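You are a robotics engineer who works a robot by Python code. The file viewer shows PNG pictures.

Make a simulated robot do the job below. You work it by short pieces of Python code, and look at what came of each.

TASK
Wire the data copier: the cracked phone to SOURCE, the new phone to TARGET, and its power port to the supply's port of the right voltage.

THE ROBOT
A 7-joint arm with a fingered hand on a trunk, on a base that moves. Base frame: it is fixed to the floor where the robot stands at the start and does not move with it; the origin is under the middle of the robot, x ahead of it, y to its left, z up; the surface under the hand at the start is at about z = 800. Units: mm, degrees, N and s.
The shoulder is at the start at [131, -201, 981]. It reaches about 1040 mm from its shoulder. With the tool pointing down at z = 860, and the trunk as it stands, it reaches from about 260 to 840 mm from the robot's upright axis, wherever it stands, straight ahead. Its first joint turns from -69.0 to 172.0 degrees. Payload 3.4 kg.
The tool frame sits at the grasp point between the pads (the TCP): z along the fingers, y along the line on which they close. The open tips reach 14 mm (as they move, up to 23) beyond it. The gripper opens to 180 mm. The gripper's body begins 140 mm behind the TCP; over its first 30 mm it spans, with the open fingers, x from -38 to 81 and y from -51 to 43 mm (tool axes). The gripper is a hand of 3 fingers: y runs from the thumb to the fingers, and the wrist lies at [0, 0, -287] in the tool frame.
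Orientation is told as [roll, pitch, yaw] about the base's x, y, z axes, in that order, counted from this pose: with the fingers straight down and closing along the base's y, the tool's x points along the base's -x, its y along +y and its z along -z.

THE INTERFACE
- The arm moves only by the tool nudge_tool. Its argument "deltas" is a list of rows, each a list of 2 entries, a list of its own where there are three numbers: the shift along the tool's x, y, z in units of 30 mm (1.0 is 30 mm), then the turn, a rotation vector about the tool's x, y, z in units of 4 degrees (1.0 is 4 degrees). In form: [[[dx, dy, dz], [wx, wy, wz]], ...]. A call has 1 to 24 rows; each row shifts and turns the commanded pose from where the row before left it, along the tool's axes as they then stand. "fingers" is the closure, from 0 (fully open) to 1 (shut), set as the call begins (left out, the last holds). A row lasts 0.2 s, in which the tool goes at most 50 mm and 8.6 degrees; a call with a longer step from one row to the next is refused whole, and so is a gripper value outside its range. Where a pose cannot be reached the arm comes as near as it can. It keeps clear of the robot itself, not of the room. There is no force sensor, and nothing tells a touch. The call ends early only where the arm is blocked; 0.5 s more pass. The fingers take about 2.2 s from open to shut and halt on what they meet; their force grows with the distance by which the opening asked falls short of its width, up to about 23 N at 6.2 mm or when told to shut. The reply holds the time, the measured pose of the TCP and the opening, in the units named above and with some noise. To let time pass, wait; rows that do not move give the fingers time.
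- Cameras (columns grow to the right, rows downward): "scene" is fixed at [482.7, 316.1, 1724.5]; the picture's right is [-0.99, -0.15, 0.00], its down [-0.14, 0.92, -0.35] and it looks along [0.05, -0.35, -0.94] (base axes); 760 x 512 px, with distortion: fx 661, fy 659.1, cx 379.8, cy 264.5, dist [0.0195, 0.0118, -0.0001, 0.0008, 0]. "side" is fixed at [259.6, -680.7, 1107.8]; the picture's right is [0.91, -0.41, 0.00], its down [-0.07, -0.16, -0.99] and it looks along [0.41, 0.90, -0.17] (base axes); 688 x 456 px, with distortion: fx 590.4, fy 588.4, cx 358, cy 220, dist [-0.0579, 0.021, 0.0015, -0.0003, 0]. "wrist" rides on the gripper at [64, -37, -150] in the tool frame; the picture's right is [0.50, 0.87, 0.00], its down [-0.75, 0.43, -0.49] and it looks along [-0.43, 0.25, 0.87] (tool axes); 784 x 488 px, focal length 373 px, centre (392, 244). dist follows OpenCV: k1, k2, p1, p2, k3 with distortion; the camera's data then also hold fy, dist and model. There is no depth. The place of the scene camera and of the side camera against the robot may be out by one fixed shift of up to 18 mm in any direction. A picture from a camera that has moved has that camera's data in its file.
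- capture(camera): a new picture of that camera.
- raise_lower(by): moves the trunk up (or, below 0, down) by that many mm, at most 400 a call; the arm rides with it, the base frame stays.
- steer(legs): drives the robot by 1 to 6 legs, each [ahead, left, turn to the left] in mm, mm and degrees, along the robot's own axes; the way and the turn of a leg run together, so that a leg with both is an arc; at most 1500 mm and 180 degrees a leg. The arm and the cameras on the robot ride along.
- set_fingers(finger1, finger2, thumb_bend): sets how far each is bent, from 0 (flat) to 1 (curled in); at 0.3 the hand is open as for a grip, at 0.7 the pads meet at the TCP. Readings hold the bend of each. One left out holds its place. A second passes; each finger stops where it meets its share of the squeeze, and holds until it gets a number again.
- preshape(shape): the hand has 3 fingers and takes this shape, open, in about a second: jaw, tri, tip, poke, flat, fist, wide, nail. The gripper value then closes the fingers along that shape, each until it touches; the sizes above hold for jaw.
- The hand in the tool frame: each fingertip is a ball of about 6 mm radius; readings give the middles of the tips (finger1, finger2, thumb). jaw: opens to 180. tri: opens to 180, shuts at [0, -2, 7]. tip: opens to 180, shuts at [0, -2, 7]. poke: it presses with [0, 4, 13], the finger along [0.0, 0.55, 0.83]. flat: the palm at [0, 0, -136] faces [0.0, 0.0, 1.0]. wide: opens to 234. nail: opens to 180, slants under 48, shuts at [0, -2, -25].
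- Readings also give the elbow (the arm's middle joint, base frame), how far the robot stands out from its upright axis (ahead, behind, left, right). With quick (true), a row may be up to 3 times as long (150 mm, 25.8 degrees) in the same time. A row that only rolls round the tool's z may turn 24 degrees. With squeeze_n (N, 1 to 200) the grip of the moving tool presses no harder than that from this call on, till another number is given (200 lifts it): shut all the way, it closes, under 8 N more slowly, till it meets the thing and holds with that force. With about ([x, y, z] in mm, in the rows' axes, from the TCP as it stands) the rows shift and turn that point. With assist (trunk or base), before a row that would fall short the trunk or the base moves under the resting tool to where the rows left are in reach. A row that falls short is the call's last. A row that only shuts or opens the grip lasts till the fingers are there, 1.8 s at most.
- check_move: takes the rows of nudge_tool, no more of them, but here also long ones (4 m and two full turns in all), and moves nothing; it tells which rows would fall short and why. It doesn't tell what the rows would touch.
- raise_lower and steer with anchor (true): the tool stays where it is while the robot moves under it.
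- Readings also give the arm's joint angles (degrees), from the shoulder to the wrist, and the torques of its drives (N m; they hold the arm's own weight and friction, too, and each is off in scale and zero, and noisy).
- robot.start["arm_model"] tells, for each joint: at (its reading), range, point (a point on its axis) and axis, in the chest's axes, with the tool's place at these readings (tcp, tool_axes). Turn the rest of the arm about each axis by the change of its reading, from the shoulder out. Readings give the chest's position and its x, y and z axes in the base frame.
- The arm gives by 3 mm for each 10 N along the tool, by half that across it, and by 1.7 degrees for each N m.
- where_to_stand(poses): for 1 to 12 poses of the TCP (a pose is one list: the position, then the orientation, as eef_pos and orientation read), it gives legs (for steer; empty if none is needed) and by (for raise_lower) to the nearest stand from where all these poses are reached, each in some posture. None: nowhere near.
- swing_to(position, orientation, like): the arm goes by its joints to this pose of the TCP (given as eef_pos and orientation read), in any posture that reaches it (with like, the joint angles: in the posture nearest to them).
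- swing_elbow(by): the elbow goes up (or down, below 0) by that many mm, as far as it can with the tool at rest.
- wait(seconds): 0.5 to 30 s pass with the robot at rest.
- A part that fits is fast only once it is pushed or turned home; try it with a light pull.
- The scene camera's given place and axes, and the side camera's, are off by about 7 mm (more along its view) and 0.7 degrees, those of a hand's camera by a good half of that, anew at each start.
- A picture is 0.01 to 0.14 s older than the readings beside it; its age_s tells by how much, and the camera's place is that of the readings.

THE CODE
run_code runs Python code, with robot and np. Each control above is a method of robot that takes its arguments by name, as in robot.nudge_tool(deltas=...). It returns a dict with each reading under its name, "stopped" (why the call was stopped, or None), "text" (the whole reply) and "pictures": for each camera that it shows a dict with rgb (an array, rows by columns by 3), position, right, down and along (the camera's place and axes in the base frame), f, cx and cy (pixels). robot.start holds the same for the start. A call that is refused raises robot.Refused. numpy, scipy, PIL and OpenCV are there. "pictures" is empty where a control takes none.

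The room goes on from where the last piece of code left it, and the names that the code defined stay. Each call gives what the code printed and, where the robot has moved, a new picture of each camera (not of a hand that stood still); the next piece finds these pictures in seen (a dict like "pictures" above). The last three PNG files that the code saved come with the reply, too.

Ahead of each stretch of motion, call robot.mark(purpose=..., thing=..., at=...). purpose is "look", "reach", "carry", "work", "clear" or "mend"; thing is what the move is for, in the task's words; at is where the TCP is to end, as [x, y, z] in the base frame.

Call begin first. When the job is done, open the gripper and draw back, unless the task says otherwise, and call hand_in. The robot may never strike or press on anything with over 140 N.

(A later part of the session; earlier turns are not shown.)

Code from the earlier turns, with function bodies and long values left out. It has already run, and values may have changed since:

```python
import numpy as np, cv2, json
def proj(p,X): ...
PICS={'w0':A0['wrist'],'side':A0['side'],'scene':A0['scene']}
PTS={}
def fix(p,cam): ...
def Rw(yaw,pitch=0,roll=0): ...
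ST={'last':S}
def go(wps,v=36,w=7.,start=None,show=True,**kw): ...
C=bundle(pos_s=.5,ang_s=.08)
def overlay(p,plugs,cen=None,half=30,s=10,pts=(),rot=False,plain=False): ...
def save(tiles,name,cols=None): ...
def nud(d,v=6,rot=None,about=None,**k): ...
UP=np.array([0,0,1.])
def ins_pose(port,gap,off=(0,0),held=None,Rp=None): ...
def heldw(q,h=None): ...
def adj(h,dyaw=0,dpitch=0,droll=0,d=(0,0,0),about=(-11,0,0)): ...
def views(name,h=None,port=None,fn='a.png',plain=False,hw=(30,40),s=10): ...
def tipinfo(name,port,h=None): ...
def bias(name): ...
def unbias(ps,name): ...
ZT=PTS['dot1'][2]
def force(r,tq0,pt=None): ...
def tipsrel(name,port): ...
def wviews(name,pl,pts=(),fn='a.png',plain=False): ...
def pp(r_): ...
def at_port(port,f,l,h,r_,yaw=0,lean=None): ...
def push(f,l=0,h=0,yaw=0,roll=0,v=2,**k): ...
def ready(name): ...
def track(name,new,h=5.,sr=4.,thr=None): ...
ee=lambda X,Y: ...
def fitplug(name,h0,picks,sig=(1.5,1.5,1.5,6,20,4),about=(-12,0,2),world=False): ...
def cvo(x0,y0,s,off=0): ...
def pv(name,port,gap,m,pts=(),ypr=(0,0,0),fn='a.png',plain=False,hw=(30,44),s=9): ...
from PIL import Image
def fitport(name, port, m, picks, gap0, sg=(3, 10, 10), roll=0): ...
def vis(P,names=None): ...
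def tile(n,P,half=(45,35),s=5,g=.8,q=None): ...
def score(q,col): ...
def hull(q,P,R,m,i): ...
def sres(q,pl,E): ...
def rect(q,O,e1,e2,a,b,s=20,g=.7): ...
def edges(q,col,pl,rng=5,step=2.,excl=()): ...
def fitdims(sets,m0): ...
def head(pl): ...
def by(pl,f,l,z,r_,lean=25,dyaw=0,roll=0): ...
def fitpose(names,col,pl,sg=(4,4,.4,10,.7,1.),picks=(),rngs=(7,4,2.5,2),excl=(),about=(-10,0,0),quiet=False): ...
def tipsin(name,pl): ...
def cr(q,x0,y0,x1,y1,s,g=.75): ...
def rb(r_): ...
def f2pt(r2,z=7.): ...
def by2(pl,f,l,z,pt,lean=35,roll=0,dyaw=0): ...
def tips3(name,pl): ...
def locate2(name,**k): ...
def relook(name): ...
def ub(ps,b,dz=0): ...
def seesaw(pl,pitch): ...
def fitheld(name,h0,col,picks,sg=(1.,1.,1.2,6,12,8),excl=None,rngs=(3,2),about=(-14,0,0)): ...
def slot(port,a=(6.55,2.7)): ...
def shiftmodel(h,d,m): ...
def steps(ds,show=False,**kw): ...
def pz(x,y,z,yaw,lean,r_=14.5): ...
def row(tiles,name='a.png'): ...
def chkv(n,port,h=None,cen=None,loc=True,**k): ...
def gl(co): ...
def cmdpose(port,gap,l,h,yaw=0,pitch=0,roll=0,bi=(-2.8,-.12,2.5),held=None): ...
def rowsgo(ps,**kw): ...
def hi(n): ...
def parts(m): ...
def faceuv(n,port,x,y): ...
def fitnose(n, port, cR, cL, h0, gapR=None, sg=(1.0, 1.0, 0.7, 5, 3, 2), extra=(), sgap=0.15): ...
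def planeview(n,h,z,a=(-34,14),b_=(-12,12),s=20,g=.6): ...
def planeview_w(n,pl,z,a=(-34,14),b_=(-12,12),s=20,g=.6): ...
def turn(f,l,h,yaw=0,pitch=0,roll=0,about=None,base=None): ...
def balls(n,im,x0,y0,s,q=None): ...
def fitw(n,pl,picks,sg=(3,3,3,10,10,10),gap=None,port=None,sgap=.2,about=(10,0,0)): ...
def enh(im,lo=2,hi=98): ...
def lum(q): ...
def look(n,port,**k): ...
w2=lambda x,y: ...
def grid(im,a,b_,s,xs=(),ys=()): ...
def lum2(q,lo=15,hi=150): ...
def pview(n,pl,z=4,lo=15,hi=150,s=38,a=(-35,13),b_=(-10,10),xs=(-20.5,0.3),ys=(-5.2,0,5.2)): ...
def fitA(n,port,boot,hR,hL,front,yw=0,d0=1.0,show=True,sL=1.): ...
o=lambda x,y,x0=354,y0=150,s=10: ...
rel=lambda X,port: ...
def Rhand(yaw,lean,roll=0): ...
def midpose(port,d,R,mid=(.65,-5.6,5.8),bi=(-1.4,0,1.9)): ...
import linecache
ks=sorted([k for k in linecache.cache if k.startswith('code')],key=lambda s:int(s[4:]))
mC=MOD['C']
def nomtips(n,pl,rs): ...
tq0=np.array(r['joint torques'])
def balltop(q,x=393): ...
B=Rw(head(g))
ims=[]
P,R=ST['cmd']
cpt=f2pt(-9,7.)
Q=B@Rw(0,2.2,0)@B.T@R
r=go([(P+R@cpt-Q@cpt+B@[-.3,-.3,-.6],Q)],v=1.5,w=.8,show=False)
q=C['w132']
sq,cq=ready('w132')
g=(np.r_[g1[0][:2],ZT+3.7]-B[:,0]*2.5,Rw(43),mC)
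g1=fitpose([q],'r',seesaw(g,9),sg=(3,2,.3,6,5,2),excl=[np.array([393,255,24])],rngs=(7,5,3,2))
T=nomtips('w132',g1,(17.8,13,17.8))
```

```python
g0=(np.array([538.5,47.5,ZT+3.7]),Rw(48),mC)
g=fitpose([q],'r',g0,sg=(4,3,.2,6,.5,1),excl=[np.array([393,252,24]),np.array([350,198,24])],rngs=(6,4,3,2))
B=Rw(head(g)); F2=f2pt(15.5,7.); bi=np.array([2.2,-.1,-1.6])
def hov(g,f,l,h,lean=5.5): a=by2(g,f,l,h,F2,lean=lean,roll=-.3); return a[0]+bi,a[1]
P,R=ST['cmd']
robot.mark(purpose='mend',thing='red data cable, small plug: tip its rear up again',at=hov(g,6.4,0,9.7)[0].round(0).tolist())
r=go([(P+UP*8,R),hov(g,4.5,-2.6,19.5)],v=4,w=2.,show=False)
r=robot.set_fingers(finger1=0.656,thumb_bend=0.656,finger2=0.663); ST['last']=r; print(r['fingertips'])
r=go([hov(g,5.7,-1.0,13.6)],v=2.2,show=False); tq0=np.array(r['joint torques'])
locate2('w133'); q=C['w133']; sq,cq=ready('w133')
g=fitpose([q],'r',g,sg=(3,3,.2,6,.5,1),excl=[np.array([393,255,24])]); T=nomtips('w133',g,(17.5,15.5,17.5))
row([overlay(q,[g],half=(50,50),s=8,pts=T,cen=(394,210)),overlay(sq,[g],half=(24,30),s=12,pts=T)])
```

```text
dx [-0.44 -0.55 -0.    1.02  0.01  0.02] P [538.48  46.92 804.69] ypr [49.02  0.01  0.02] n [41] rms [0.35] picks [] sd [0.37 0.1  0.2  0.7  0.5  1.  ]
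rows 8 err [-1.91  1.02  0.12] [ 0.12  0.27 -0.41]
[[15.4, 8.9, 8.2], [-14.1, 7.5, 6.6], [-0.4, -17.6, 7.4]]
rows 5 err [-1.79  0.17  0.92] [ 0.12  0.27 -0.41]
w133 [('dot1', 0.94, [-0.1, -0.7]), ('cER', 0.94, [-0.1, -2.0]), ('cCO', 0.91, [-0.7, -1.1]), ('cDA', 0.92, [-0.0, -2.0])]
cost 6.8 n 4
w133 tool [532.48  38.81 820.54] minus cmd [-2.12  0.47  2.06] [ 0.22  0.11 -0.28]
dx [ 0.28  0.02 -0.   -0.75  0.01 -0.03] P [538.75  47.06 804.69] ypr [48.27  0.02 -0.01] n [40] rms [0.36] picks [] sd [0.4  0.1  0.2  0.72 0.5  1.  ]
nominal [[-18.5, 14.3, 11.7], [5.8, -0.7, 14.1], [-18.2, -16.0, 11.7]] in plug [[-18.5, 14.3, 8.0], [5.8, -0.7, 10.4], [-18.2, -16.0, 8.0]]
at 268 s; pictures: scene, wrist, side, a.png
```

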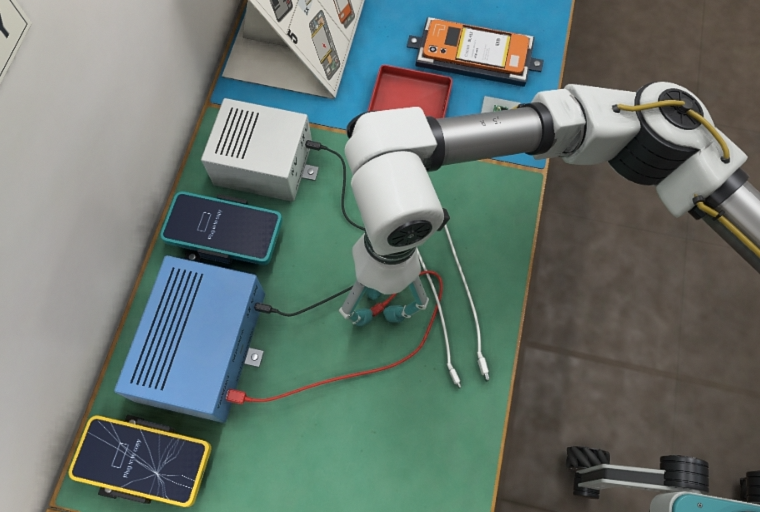

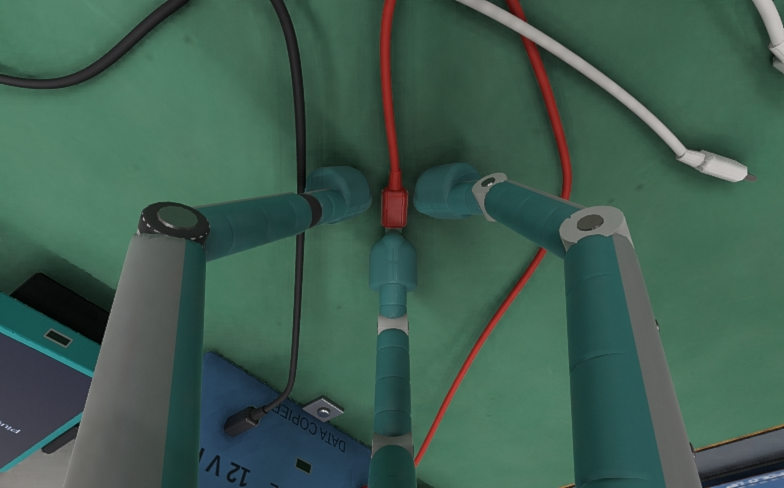

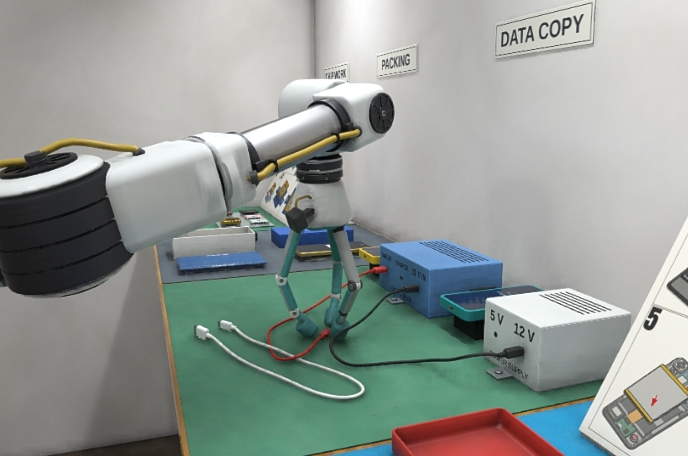

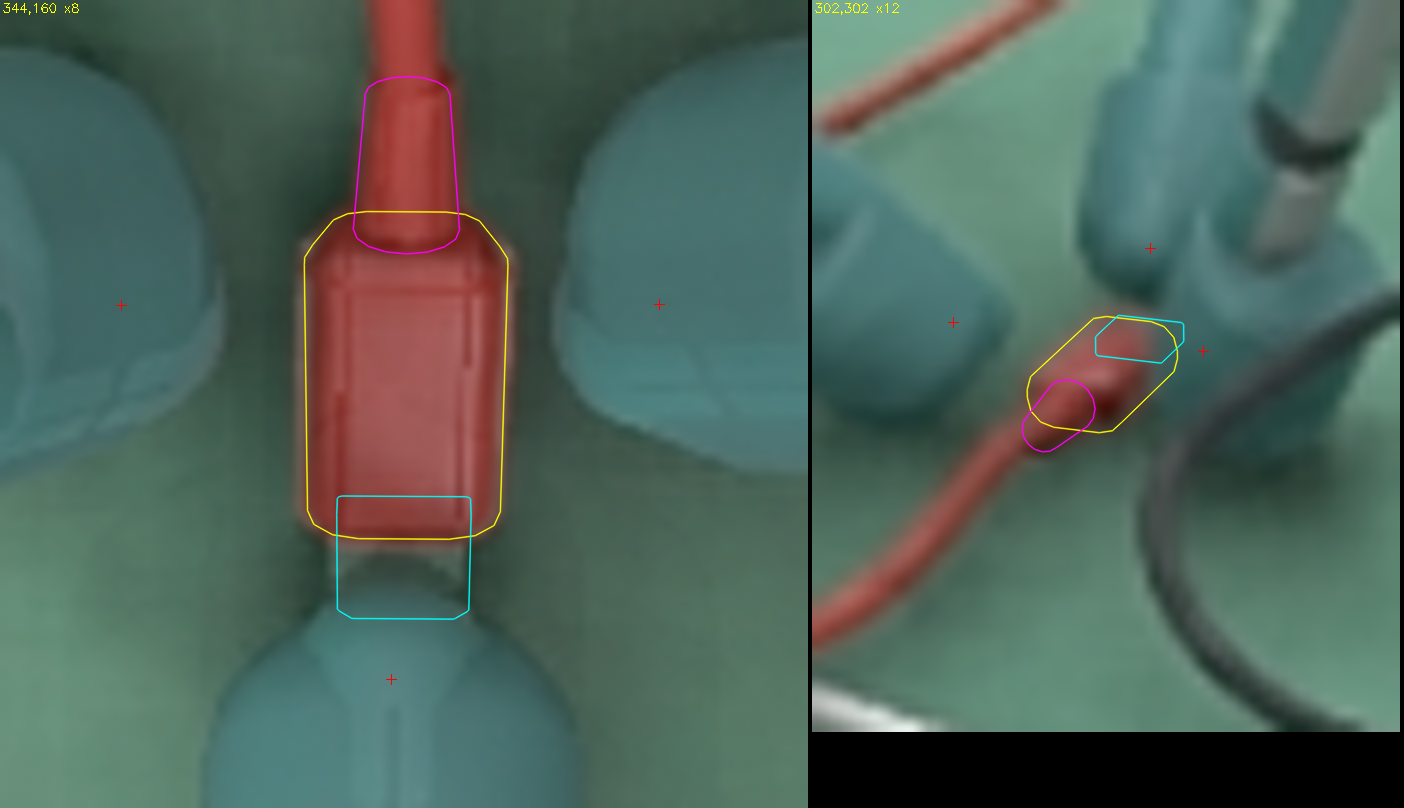

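```python
B=Rw(head(g))
r=nud(B@[.8,1.0,-4.3],v=1.6,show=False); print(force(r,tq0),r['fingertips'])
locate2('w134'); q=C['w134']; sq,cq=ready('w134')
g1=fitpose([q],'r',seesaw(g,11),sg=(2,2,.3,6,3,2),excl=[np.array([393,255,24])],rngs=(6,4,3,2))
T=nomtips('w134',g1,(17.5,15.5,17.5)); nomtips('w134',g1,(13.5,15.5,13.5))
row([overlay(q,[g1],half=(50,50),s=8,pts=T,cen=(394,210)),overlay(q,[g1],half=(26,42),s=10,plain=True),overlay(sq,[g1],half=(14,14),s=22)])
```

```text
rows 5 err [ 0.32 -0.3   1.62] [ 0.28  0.11 -0.2 ]
[-1.22 -1.31 -1.56] [[14.6, 9.0, 7.3], [-13.8, 9.6, 7.9], [-0.4, -17.6, 7.4]]
w134 [('dot1', 0.94, [0.2, -0.1]), ('cER', 0.91, [-0.2, -0.1]), ('cCO', 0.9, [-0.9, 0.8]), ('cDA', 0.91, [-0.3, -0.1])]
cost 4.5 n 4
w134 tool [533.78  39.03 815.91] minus cmd [-0.6  -0.57  1.73] [ 0.24  0.11 -0.23]
dx [-1.21 -0.39 -0.08 -0.09 -0.11 -0.06] P [538.72  46.41 804.55] ypr [48.16 10.89 -0.06] n [22] rms [0.56] picks [] sd [1.39 0.14 0.32 1.03 2.99 2.  ]
nominal [[-17.0, 13.8, 7.1], [7.3, -1.1, 9.5], [-16.7, -16.5, 7.1]] in plug [[-17.3, 13.8, 0.3], [6.1, -1.1, 7.2], [-17.0, -16.5, 0.3]]
nominal [[-15.0, 10.4, 7.3], [7.3, -1.1, 9.5], [-14.7, -13.0, 7.3]] in plug [[-15.4, 10.4, 0.8], [6.1, -1.1, 7.2], [-15.1, -13.0, 0.9]]
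at 270 s; pictures: scene, wrist, side, a.png
```

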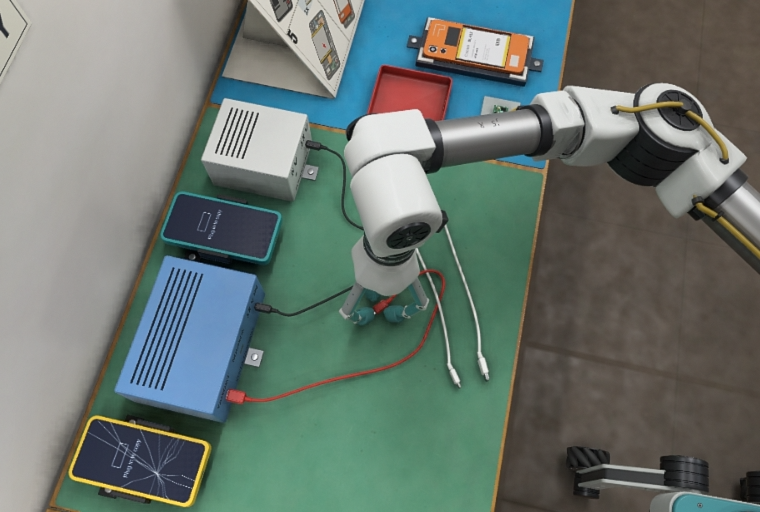

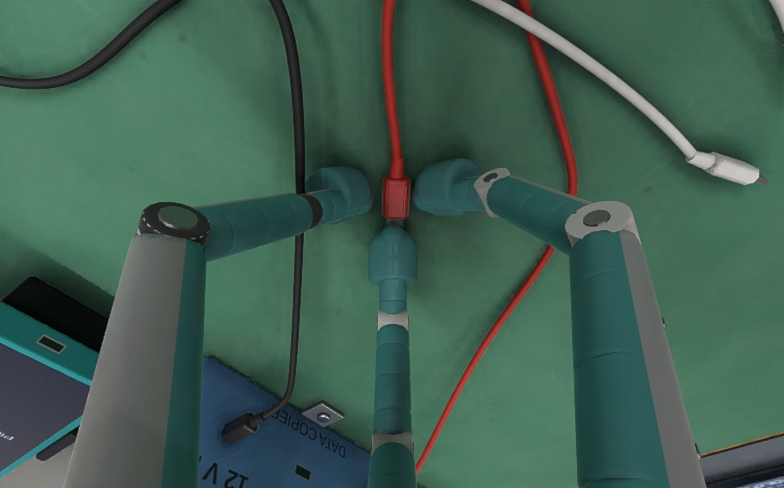

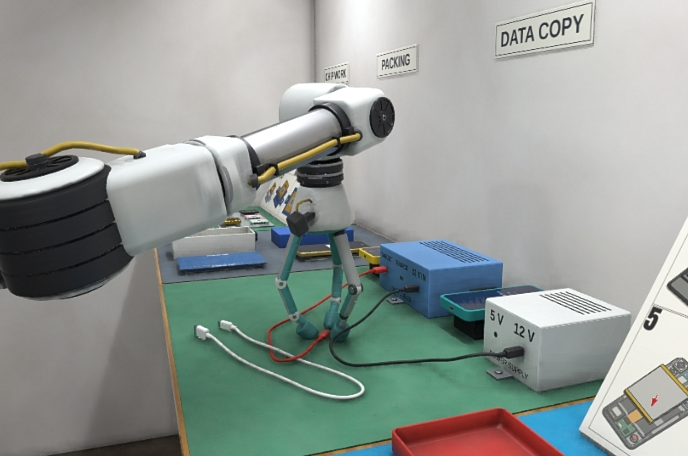

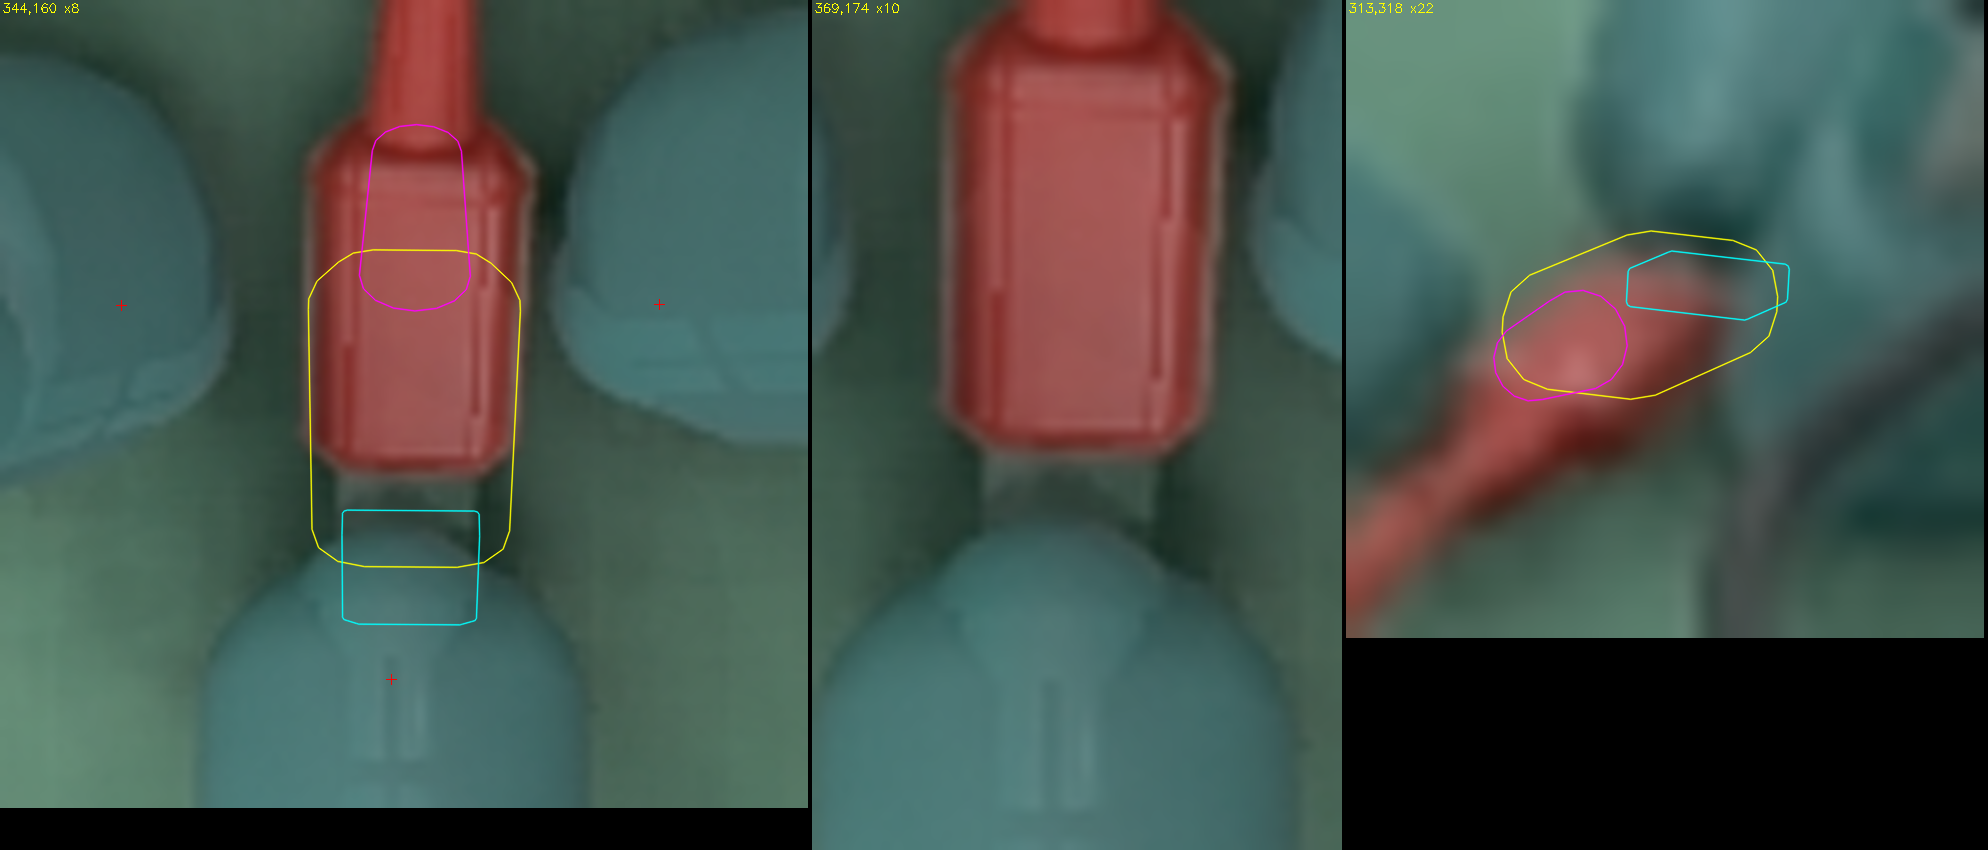

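```python
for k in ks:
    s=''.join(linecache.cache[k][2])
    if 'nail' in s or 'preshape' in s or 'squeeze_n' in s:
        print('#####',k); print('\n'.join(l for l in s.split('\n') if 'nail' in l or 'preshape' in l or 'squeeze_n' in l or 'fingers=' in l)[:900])
print(list(PICS.keys())[:40])
```

```text
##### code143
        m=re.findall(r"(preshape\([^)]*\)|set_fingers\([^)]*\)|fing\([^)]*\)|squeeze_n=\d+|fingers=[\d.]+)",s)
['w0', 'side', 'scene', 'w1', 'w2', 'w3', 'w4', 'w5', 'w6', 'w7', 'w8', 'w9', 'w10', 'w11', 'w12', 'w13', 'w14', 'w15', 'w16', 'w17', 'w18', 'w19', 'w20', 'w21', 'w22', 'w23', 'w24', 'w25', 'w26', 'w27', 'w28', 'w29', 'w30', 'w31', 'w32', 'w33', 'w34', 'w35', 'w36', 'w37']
at 270 s; pictures: none, as the robot has not moved
```

```python
ks=sorted([k for k in linecache.cache if k.startswith('code')],key=lambda s:int(s[4:]))
print(len(ks),ks[:5],ks[-3:])
import re
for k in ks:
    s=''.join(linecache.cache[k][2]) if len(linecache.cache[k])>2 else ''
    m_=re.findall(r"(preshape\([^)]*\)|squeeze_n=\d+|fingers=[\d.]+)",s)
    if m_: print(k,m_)
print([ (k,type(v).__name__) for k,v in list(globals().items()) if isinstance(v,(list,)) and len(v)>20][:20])
print(robot.start['text'][:1500])
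```

```text
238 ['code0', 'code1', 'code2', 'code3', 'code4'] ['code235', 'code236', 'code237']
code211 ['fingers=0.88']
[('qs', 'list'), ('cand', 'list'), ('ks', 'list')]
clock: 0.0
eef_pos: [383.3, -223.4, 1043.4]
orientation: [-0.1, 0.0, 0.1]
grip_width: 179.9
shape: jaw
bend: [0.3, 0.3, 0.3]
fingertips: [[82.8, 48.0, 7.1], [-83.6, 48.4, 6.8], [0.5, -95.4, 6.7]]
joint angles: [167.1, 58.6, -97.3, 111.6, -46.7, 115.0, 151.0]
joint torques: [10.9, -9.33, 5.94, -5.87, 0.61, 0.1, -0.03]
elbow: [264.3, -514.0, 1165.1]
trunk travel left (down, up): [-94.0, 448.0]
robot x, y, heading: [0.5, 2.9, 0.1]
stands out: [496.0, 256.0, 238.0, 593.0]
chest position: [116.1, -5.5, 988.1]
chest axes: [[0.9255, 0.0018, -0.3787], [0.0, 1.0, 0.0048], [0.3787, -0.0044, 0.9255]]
at 270 s; pictures: none, as the robot has not moved
```

```python
g0=(np.r_[g1[0][:2],ZT+3.7]-B[:,0]*5,Rw(47),mC)
g=fitpose([q],'r',g0,sg=(4,3,.2,6,.5,1),excl=[np.array([392,250,24])],rngs=(7,5,3,2))
B=Rw(head(g)); F2=f2pt(16,7.); bi=np.array([2.0,.1,-1.6])
P,R=ST['cmd']
robot.mark(purpose='mend',thing='red data cable, small plug: tip its rear up again',at=hov(g,5.6,0,11.2,lean=9)[0].round(0).tolist())
r=go([(P+UP*7,R),hov(g,2.2,0,18.5,lean=9)],v=4,w=2.,show=False)
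r=robot.set_fingers(finger2=0.655); ST['last']=r; print(r['fingertips'])
r=go([hov(g,4.0,0,14.8,lean=9)],v=2.2,show=False); tq0=np.array(r['joint torques'])
locate2('w135'); q=C['w135']; sq,cq=ready('w135')
g=fitpose([q],'r',g,sg=(3,3,.2,6,.5,1),excl=[np.array([393,255,24])]); T=nomtips('w135',g,(17.5,16,17.5))
row([overlay(q,[g],half=(50,50),s=8,pts=T,cen=(394,210)),overlay(sq,[g],half=(24,30),s=12,pts=T)])
```

```text
dx [-1.44 -0.09 -0.03 -0.02  0.   -0.01] P [534.48  41.57 804.67] ypr [46.98  0.   -0.01] n [43] rms [0.19] picks [] sd [0.32 0.09 0.2  0.65 0.5  1.  ]
rows 7 err [-1.63 -0.94  1.99] [ 0.02  0.05 -0.11]
[[14.6, 9.0, 7.3], [-14.3, 8.5, 7.2], [-0.4, -17.6, 7.4]]
rows 3 err [ 0.04 -0.55  1.39] [-0.13  0.21 -0.12]
w135 [('psrc', 0.97, [-3.3, -0.9]), ('dot1', 0.95, [1.3, -0.8]), ('cV', 0.98, [-0.9, -1.0]), ('cCO', 0.9, [-2.0, -0.1]), ('cDA', 0.92, [-1.5, -1.0])]
cost 27.0 n 5
w135 tool [525.83  31.73 821.06] minus cmd [-1.83 -0.53  2.45] [-0.    0.08  0.01]
dx [ 0.75 -0.29  0.01  0.23 -0.   -0.02] P [535.18  41.94 804.67] ypr [47.21  0.   -0.03] n [38] rms [0.26] picks [] sd [0.4  0.1  0.2  0.73 0.5  1.  ]
nominal [[-21.3, 15.1, 11.7], [3.0, -0.2, 15.6], [-21.5, -15.2, 11.9]] in plug [[-21.3, 15.1, 8.1], [3.0, -0.2, 12.0], [-21.5, -15.2, 8.2]]
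at 273 s; pictures: scene, wrist, side, a.png
```

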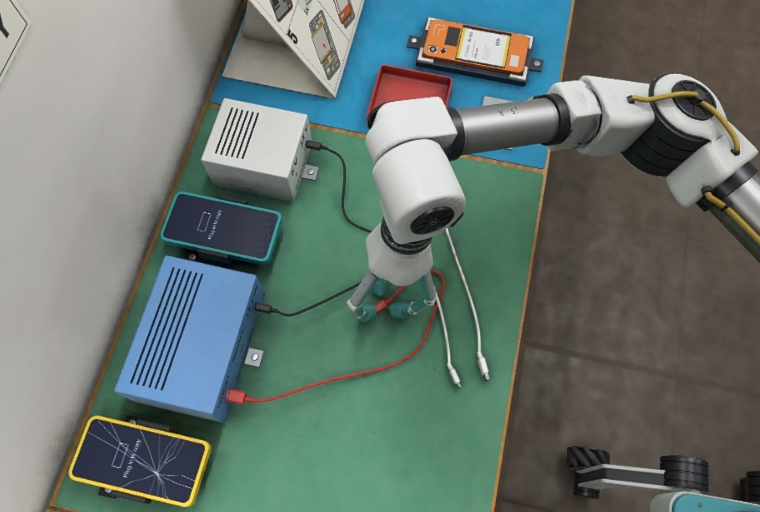

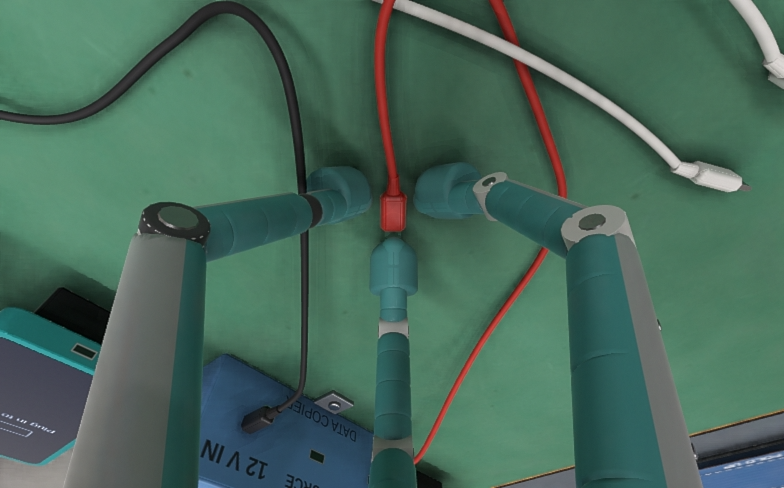

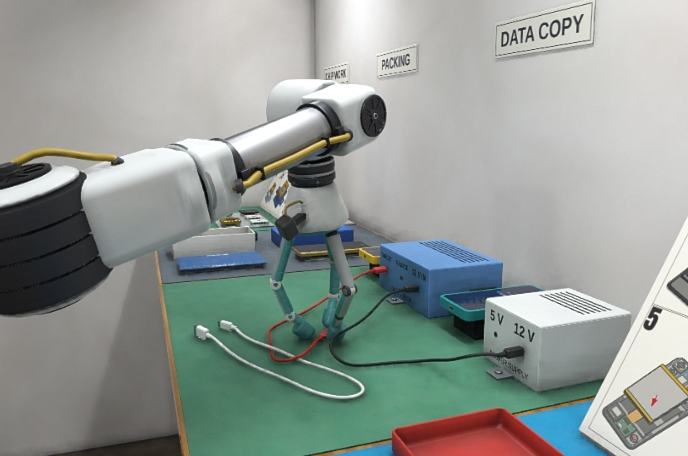

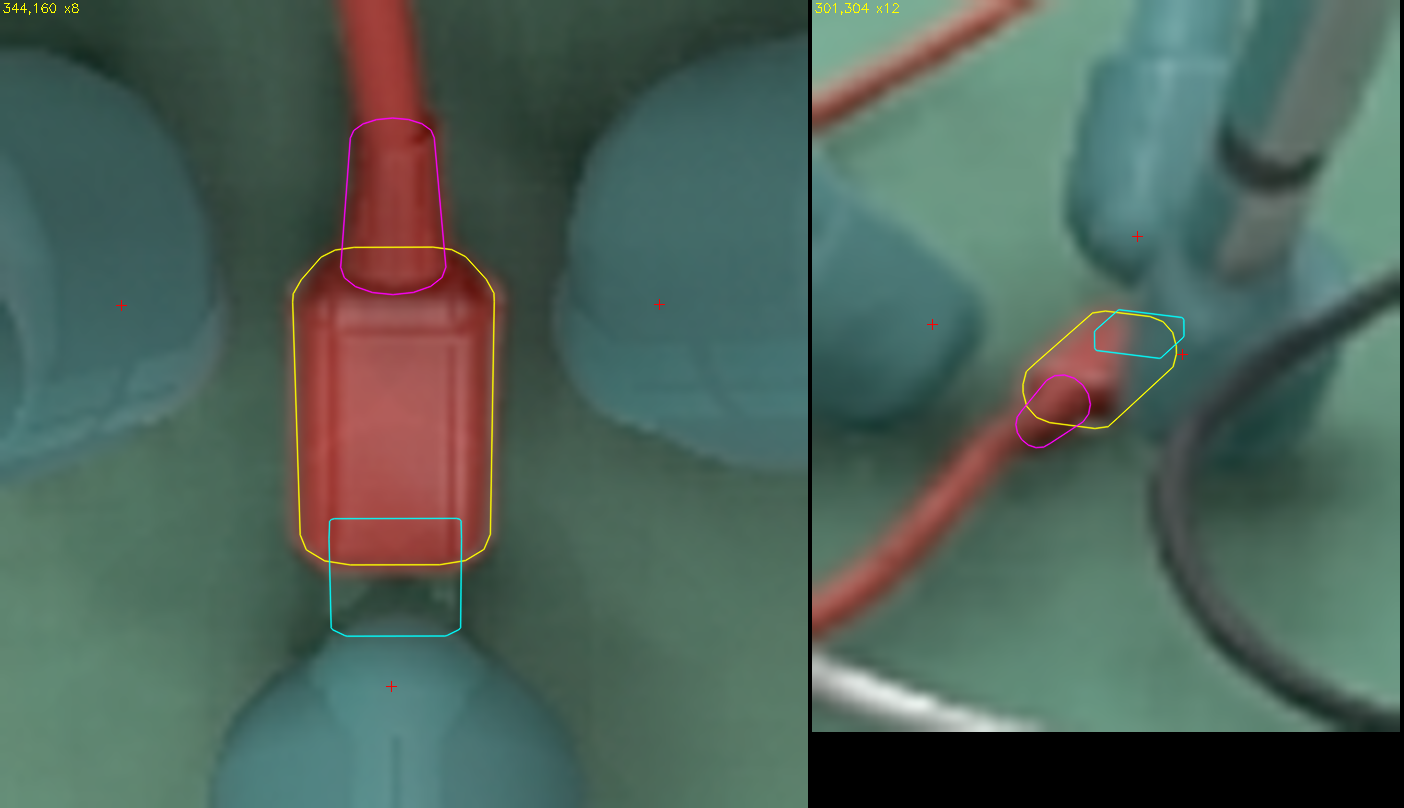

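```python
r=robot.set_fingers(finger2=0.666); ST['last']=r; print(r['fingertips'])
B=Rw(head(g))
r=nud(B@[3.2,.2,-3.3],v=1.7,show=False); print(force(r,tq0),r['fingertips'])
def presslook(n,g,p0=8,r2=15):
    locate2(n); q=C[n]; sq,cq=ready(n)
    g1=fitpose([q],'r' if g[2].get('col','r')=='r' else 'w',seesaw(g,p0),sg=(2,2,.3,6,3,2),excl=[np.array([393,255,24])],rngs=(6,4,3,2))
    T=nomtips(n,g1,(17.5,r2,17.5)); nomtips(n,g1,(13.5,r2,13.5))
    row([overlay(q,[g1],half=(50,50),s=8,pts=T,cen=(394,210)),overlay(q,[g1],half=(26,42),s=10,plain=True),overlay(sq,[g1],half=(14,14),s=22)]); return g1
g1=presslook('w136',g,6)
```

```text
[[14.6, 9.0, 7.3], [-13.1, 8.2, 6.5], [-0.4, -17.6, 7.4]]
rows 5 err [ 0.31  0.56 -0.01] [-0.13  0.21 -0.12]
[-0.06  0.04  0.44] [[14.6, 9.0, 7.3], [-13.1, 8.2, 6.5], [-0.4, -17.6, 7.4]]
w136 [('psrc', 0.98, [-2.8, -1.0]), ('dot1', 0.95, [1.1, -1.0]), ('cCO', 0.91, [-1.5, -0.1]), ('cDA', 0.92, [-1.0, -1.0])]
cost 21.5 n 4
w136 tool [528.52  35.4  817.05] minus cmd [-1.17  0.66  1.75] [-0.04  0.04  0.06]
dx [-0.64  0.21 -0.03  0.05 -0.58 -0.16] P [534.85  41.9  804.74] ypr [47.24  5.42 -0.16] n [39] rms [0.37] picks [] sd [0.4  0.1  0.3  0.75 2.43 1.93]
nominal [[-16.6, 15.4, 7.7], [6.8, 0.2, 11.5], [-16.7, -14.9, 7.9]] in plug [[-16.9, 15.4, 2.4], [6.1, 0.1, 8.3], [-17.0, -14.9, 2.5]]
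nominal [[-14.6, 11.9, 8.0], [6.8, 0.2, 11.5], [-14.7, -11.5, 8.2]] in plug [[-15.0, 11.9, 2.9], [6.1, 0.1, 8.3], [-15.0, -11.5, 3.0]]
at 276 s; pictures: scene, wrist, side, a.png
```

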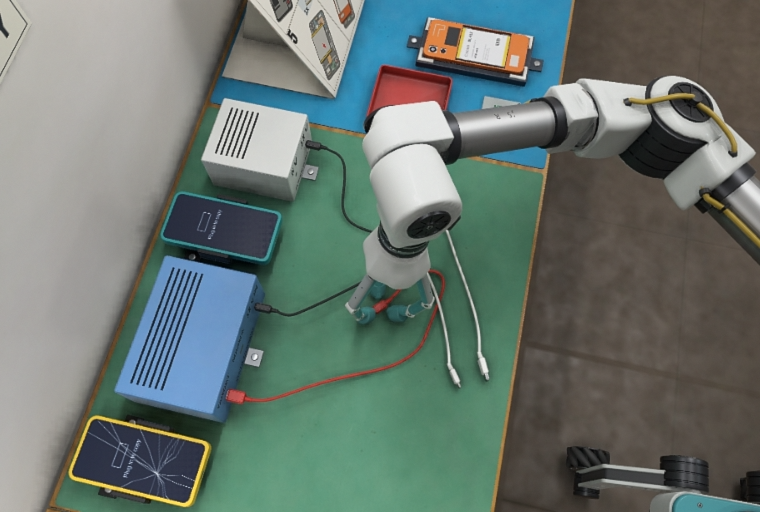

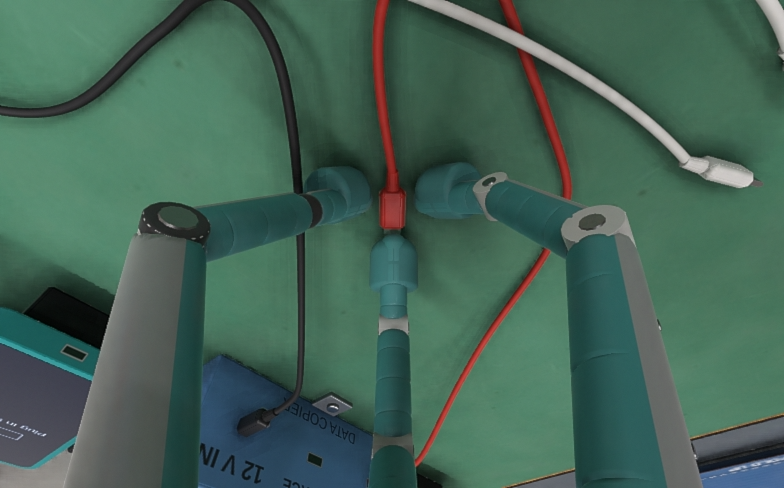

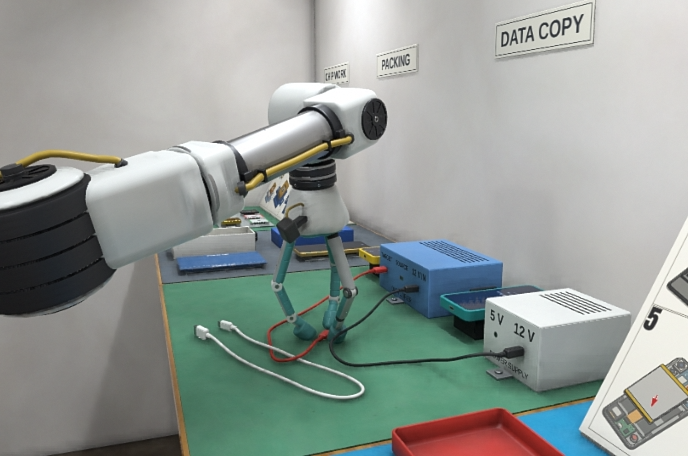

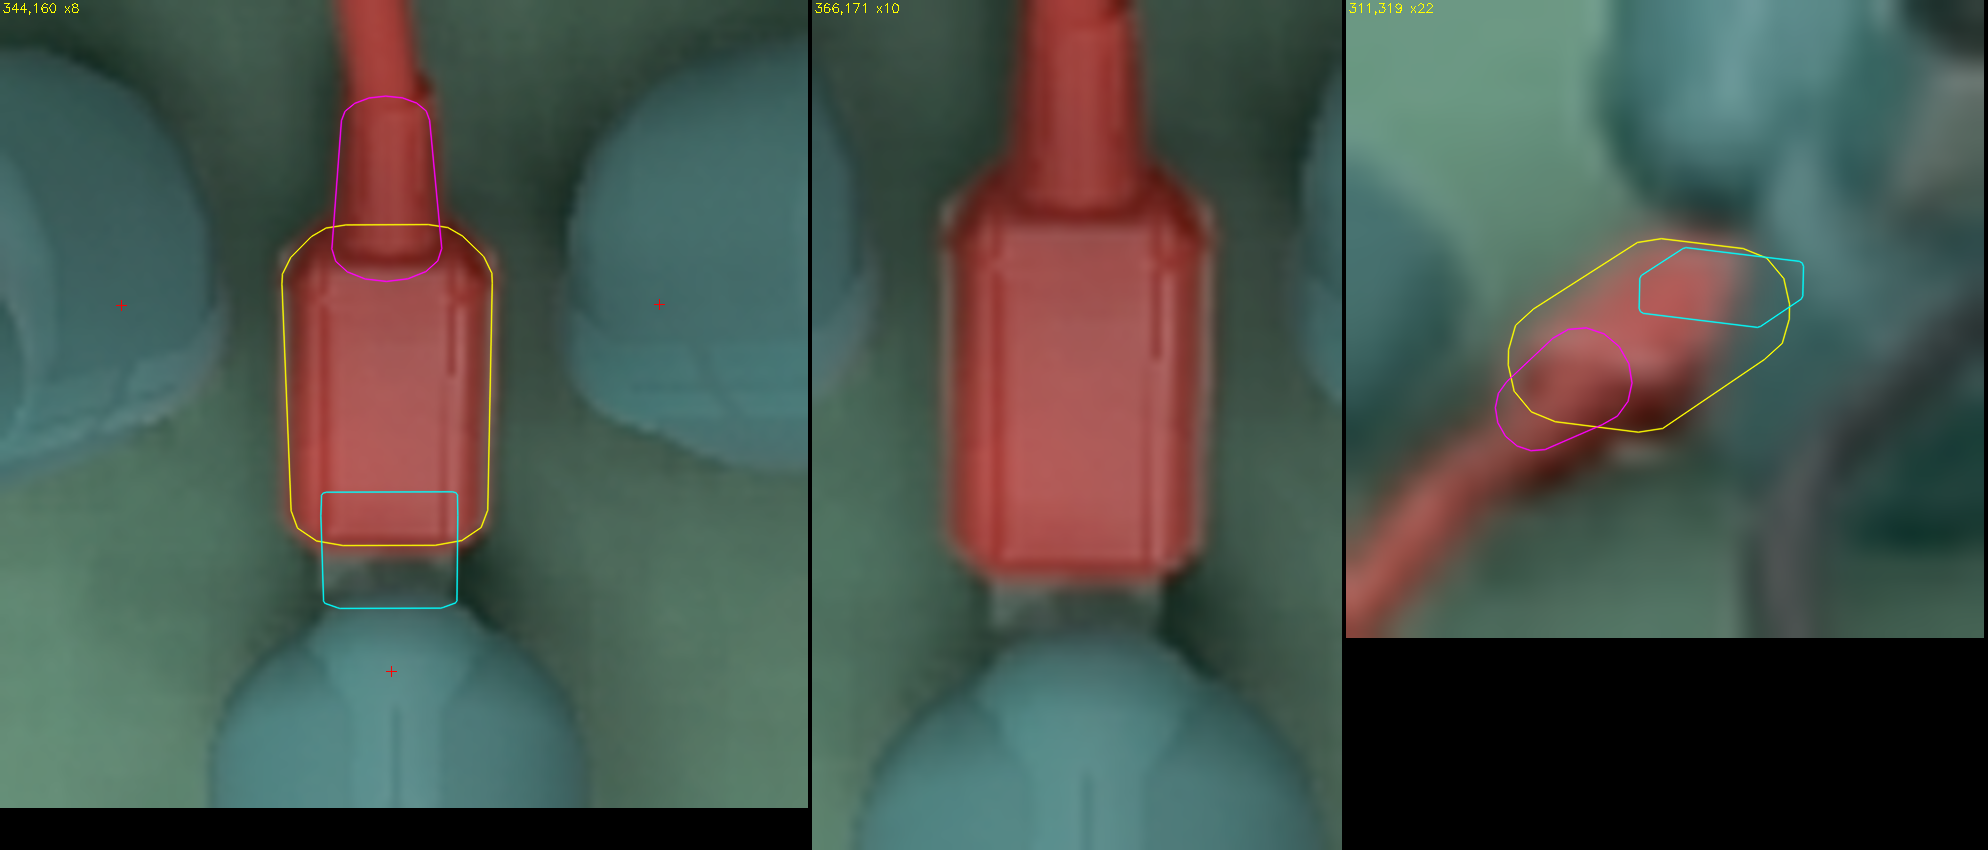

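```python
r=robot.set_fingers(finger2=0.6725); ST['last']=r; print(r['fingertips'])
g1=presslook('w137',g,6,14)
```

```text
[[14.6, 9.0, 7.3], [-7.5, 4.7, 5.3], [-0.4, -17.6, 7.4]]
w137 [('psrc', 0.97, [-2.9, -0.9]), ('dot1', 0.95, [1.1, -1.2]), ('cCO', 0.89, [-1.6, -0.1]), ('cDA', 0.92, [-1.0, -1.0])]
cost 21.7 n 4
w137 tool [528.47  35.5  816.75] minus cmd [-1.22  0.76  1.44] [-0.03  0.05  0.06]
dx [-4.16 -0.47 -0.05 -0.15 -2.08 -0.23] P [533.01  38.85 804.97] ypr [47.04  3.92 -0.23] n [40] rms [0.34] picks [] sd [0.41 0.1  0.31 0.74 2.97 2.  ]
nominal [[-13.1, 16.1, 7.4], [9.4, 1.0, 11.0], [-13.1, -14.2, 7.5]] in plug [[-13.3, 16.1, 2.6], [8.9, 1.0, 7.7], [-13.3, -14.2, 2.6]]
nominal [[-11.1, 12.7, 7.7], [9.4, 1.0, 11.0], [-11.1, -10.7, 7.8]] in plug [[-11.4, 12.7, 3.0], [8.9, 1.0, 7.7], [-11.4, -10.7, 3.1]]
at 277 s; pictures: scene, wrist, side, a.png
```

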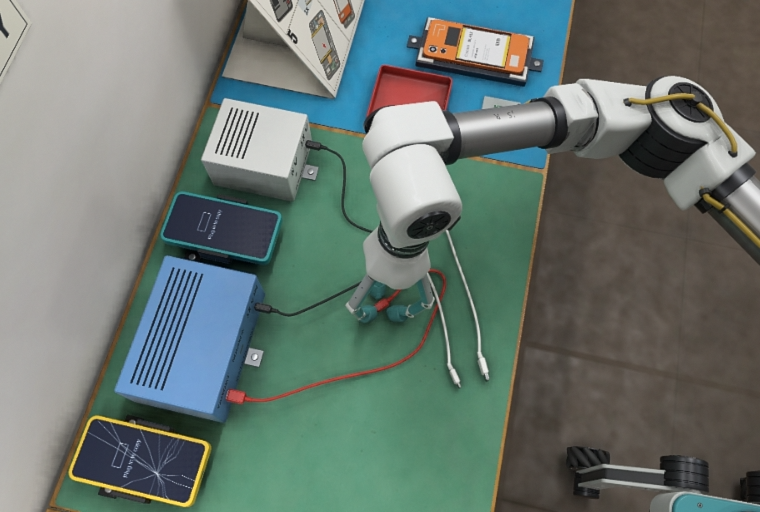

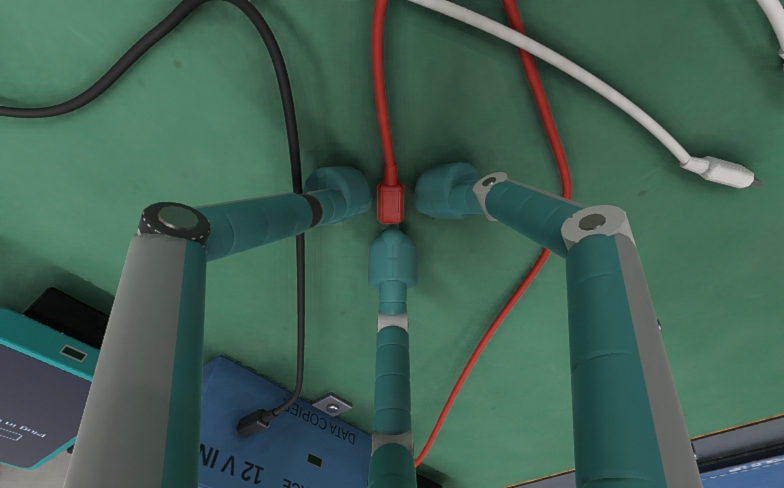

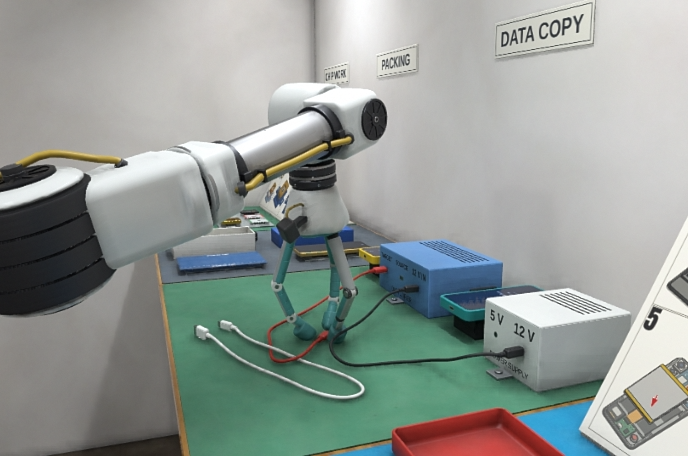

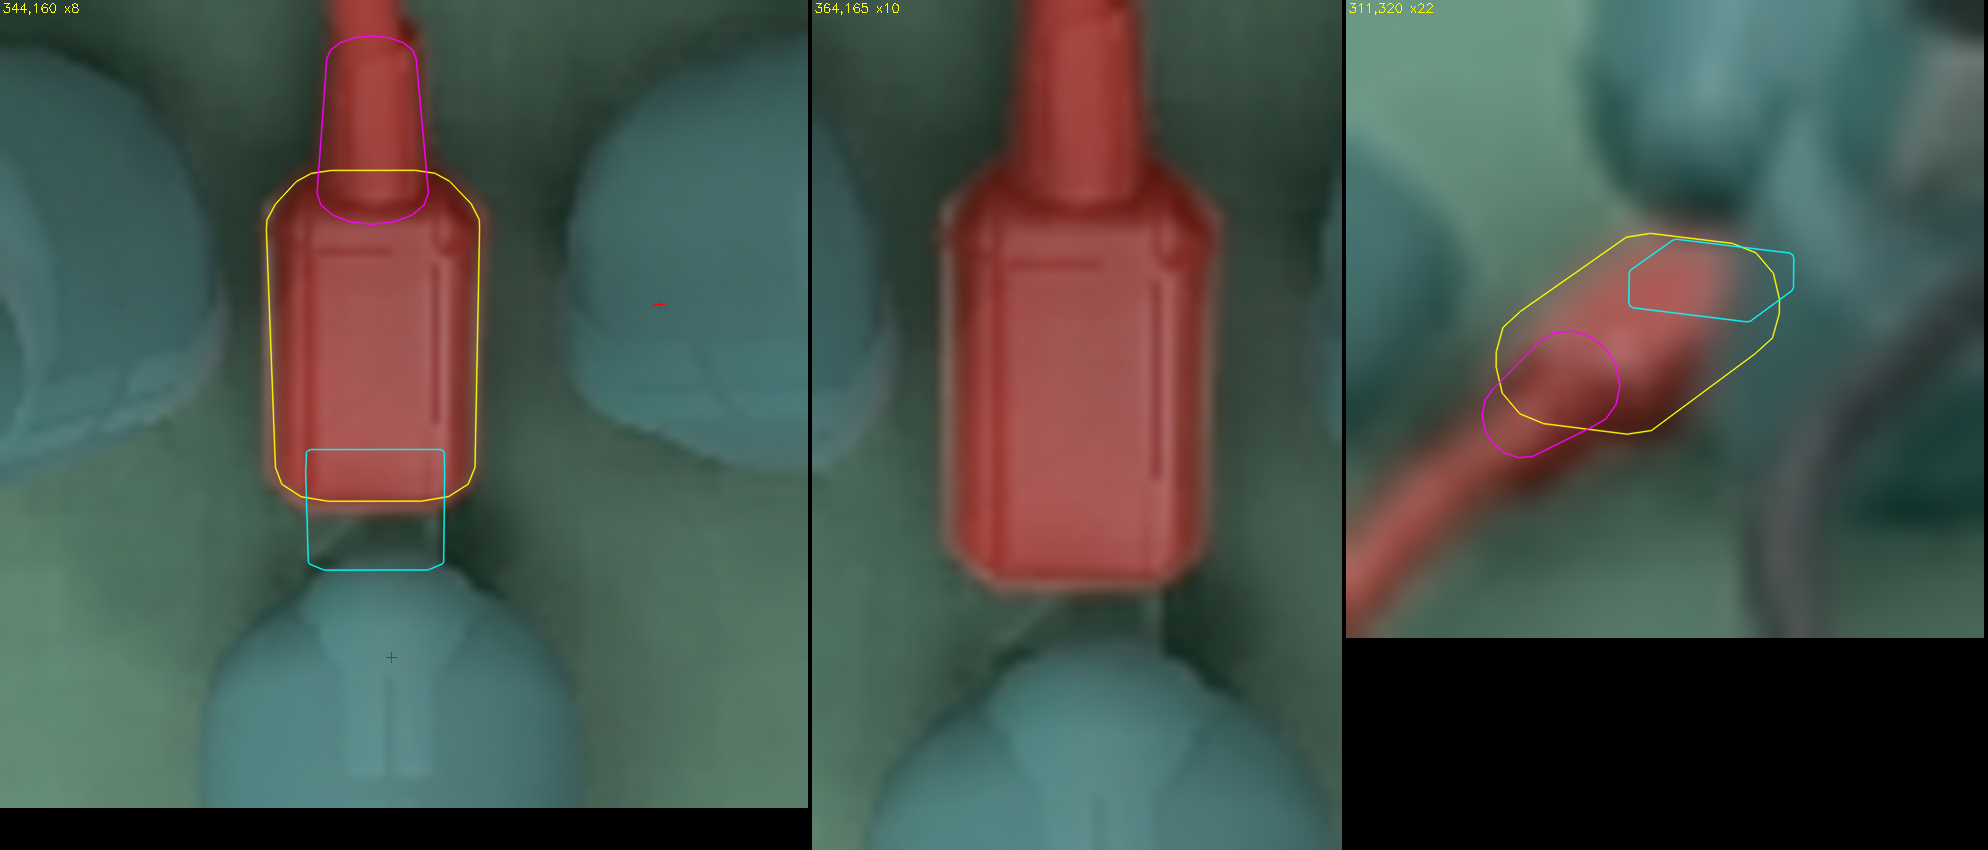

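```python
s0=robot.start['pictures']['side']; w0=robot.start['pictures']['wrist']
sF=fix(s0,'side')
P0_=np.array(robot.start['eef_pos']); tp=P0_+np.array(robot.start['fingertips'])@np.diag([-1,1,-1.])
ims=[]
for t in tp:
    c=proj(sF,t)[0].astype(int); print(c)
    ims.append(cr(s0,max(c[0]-28,0),c[1]-36,max(c[0]-28,0)+56,c[1]+22,11))
sq,cq=ready('w114'); c=proj(sq,PTS['ptgt']+[100,40,60])[0].astype(int)
row(ims)
Image.fromarray(cv2.resize(w0['rgb'],None,fx=2,fy=2,interpolation=cv2.INTER_CUBIC)).save('b.png')
```

```text
[152 192]
[339 183]
[302 209]
at 277 s; pictures: a.png, b.png
```

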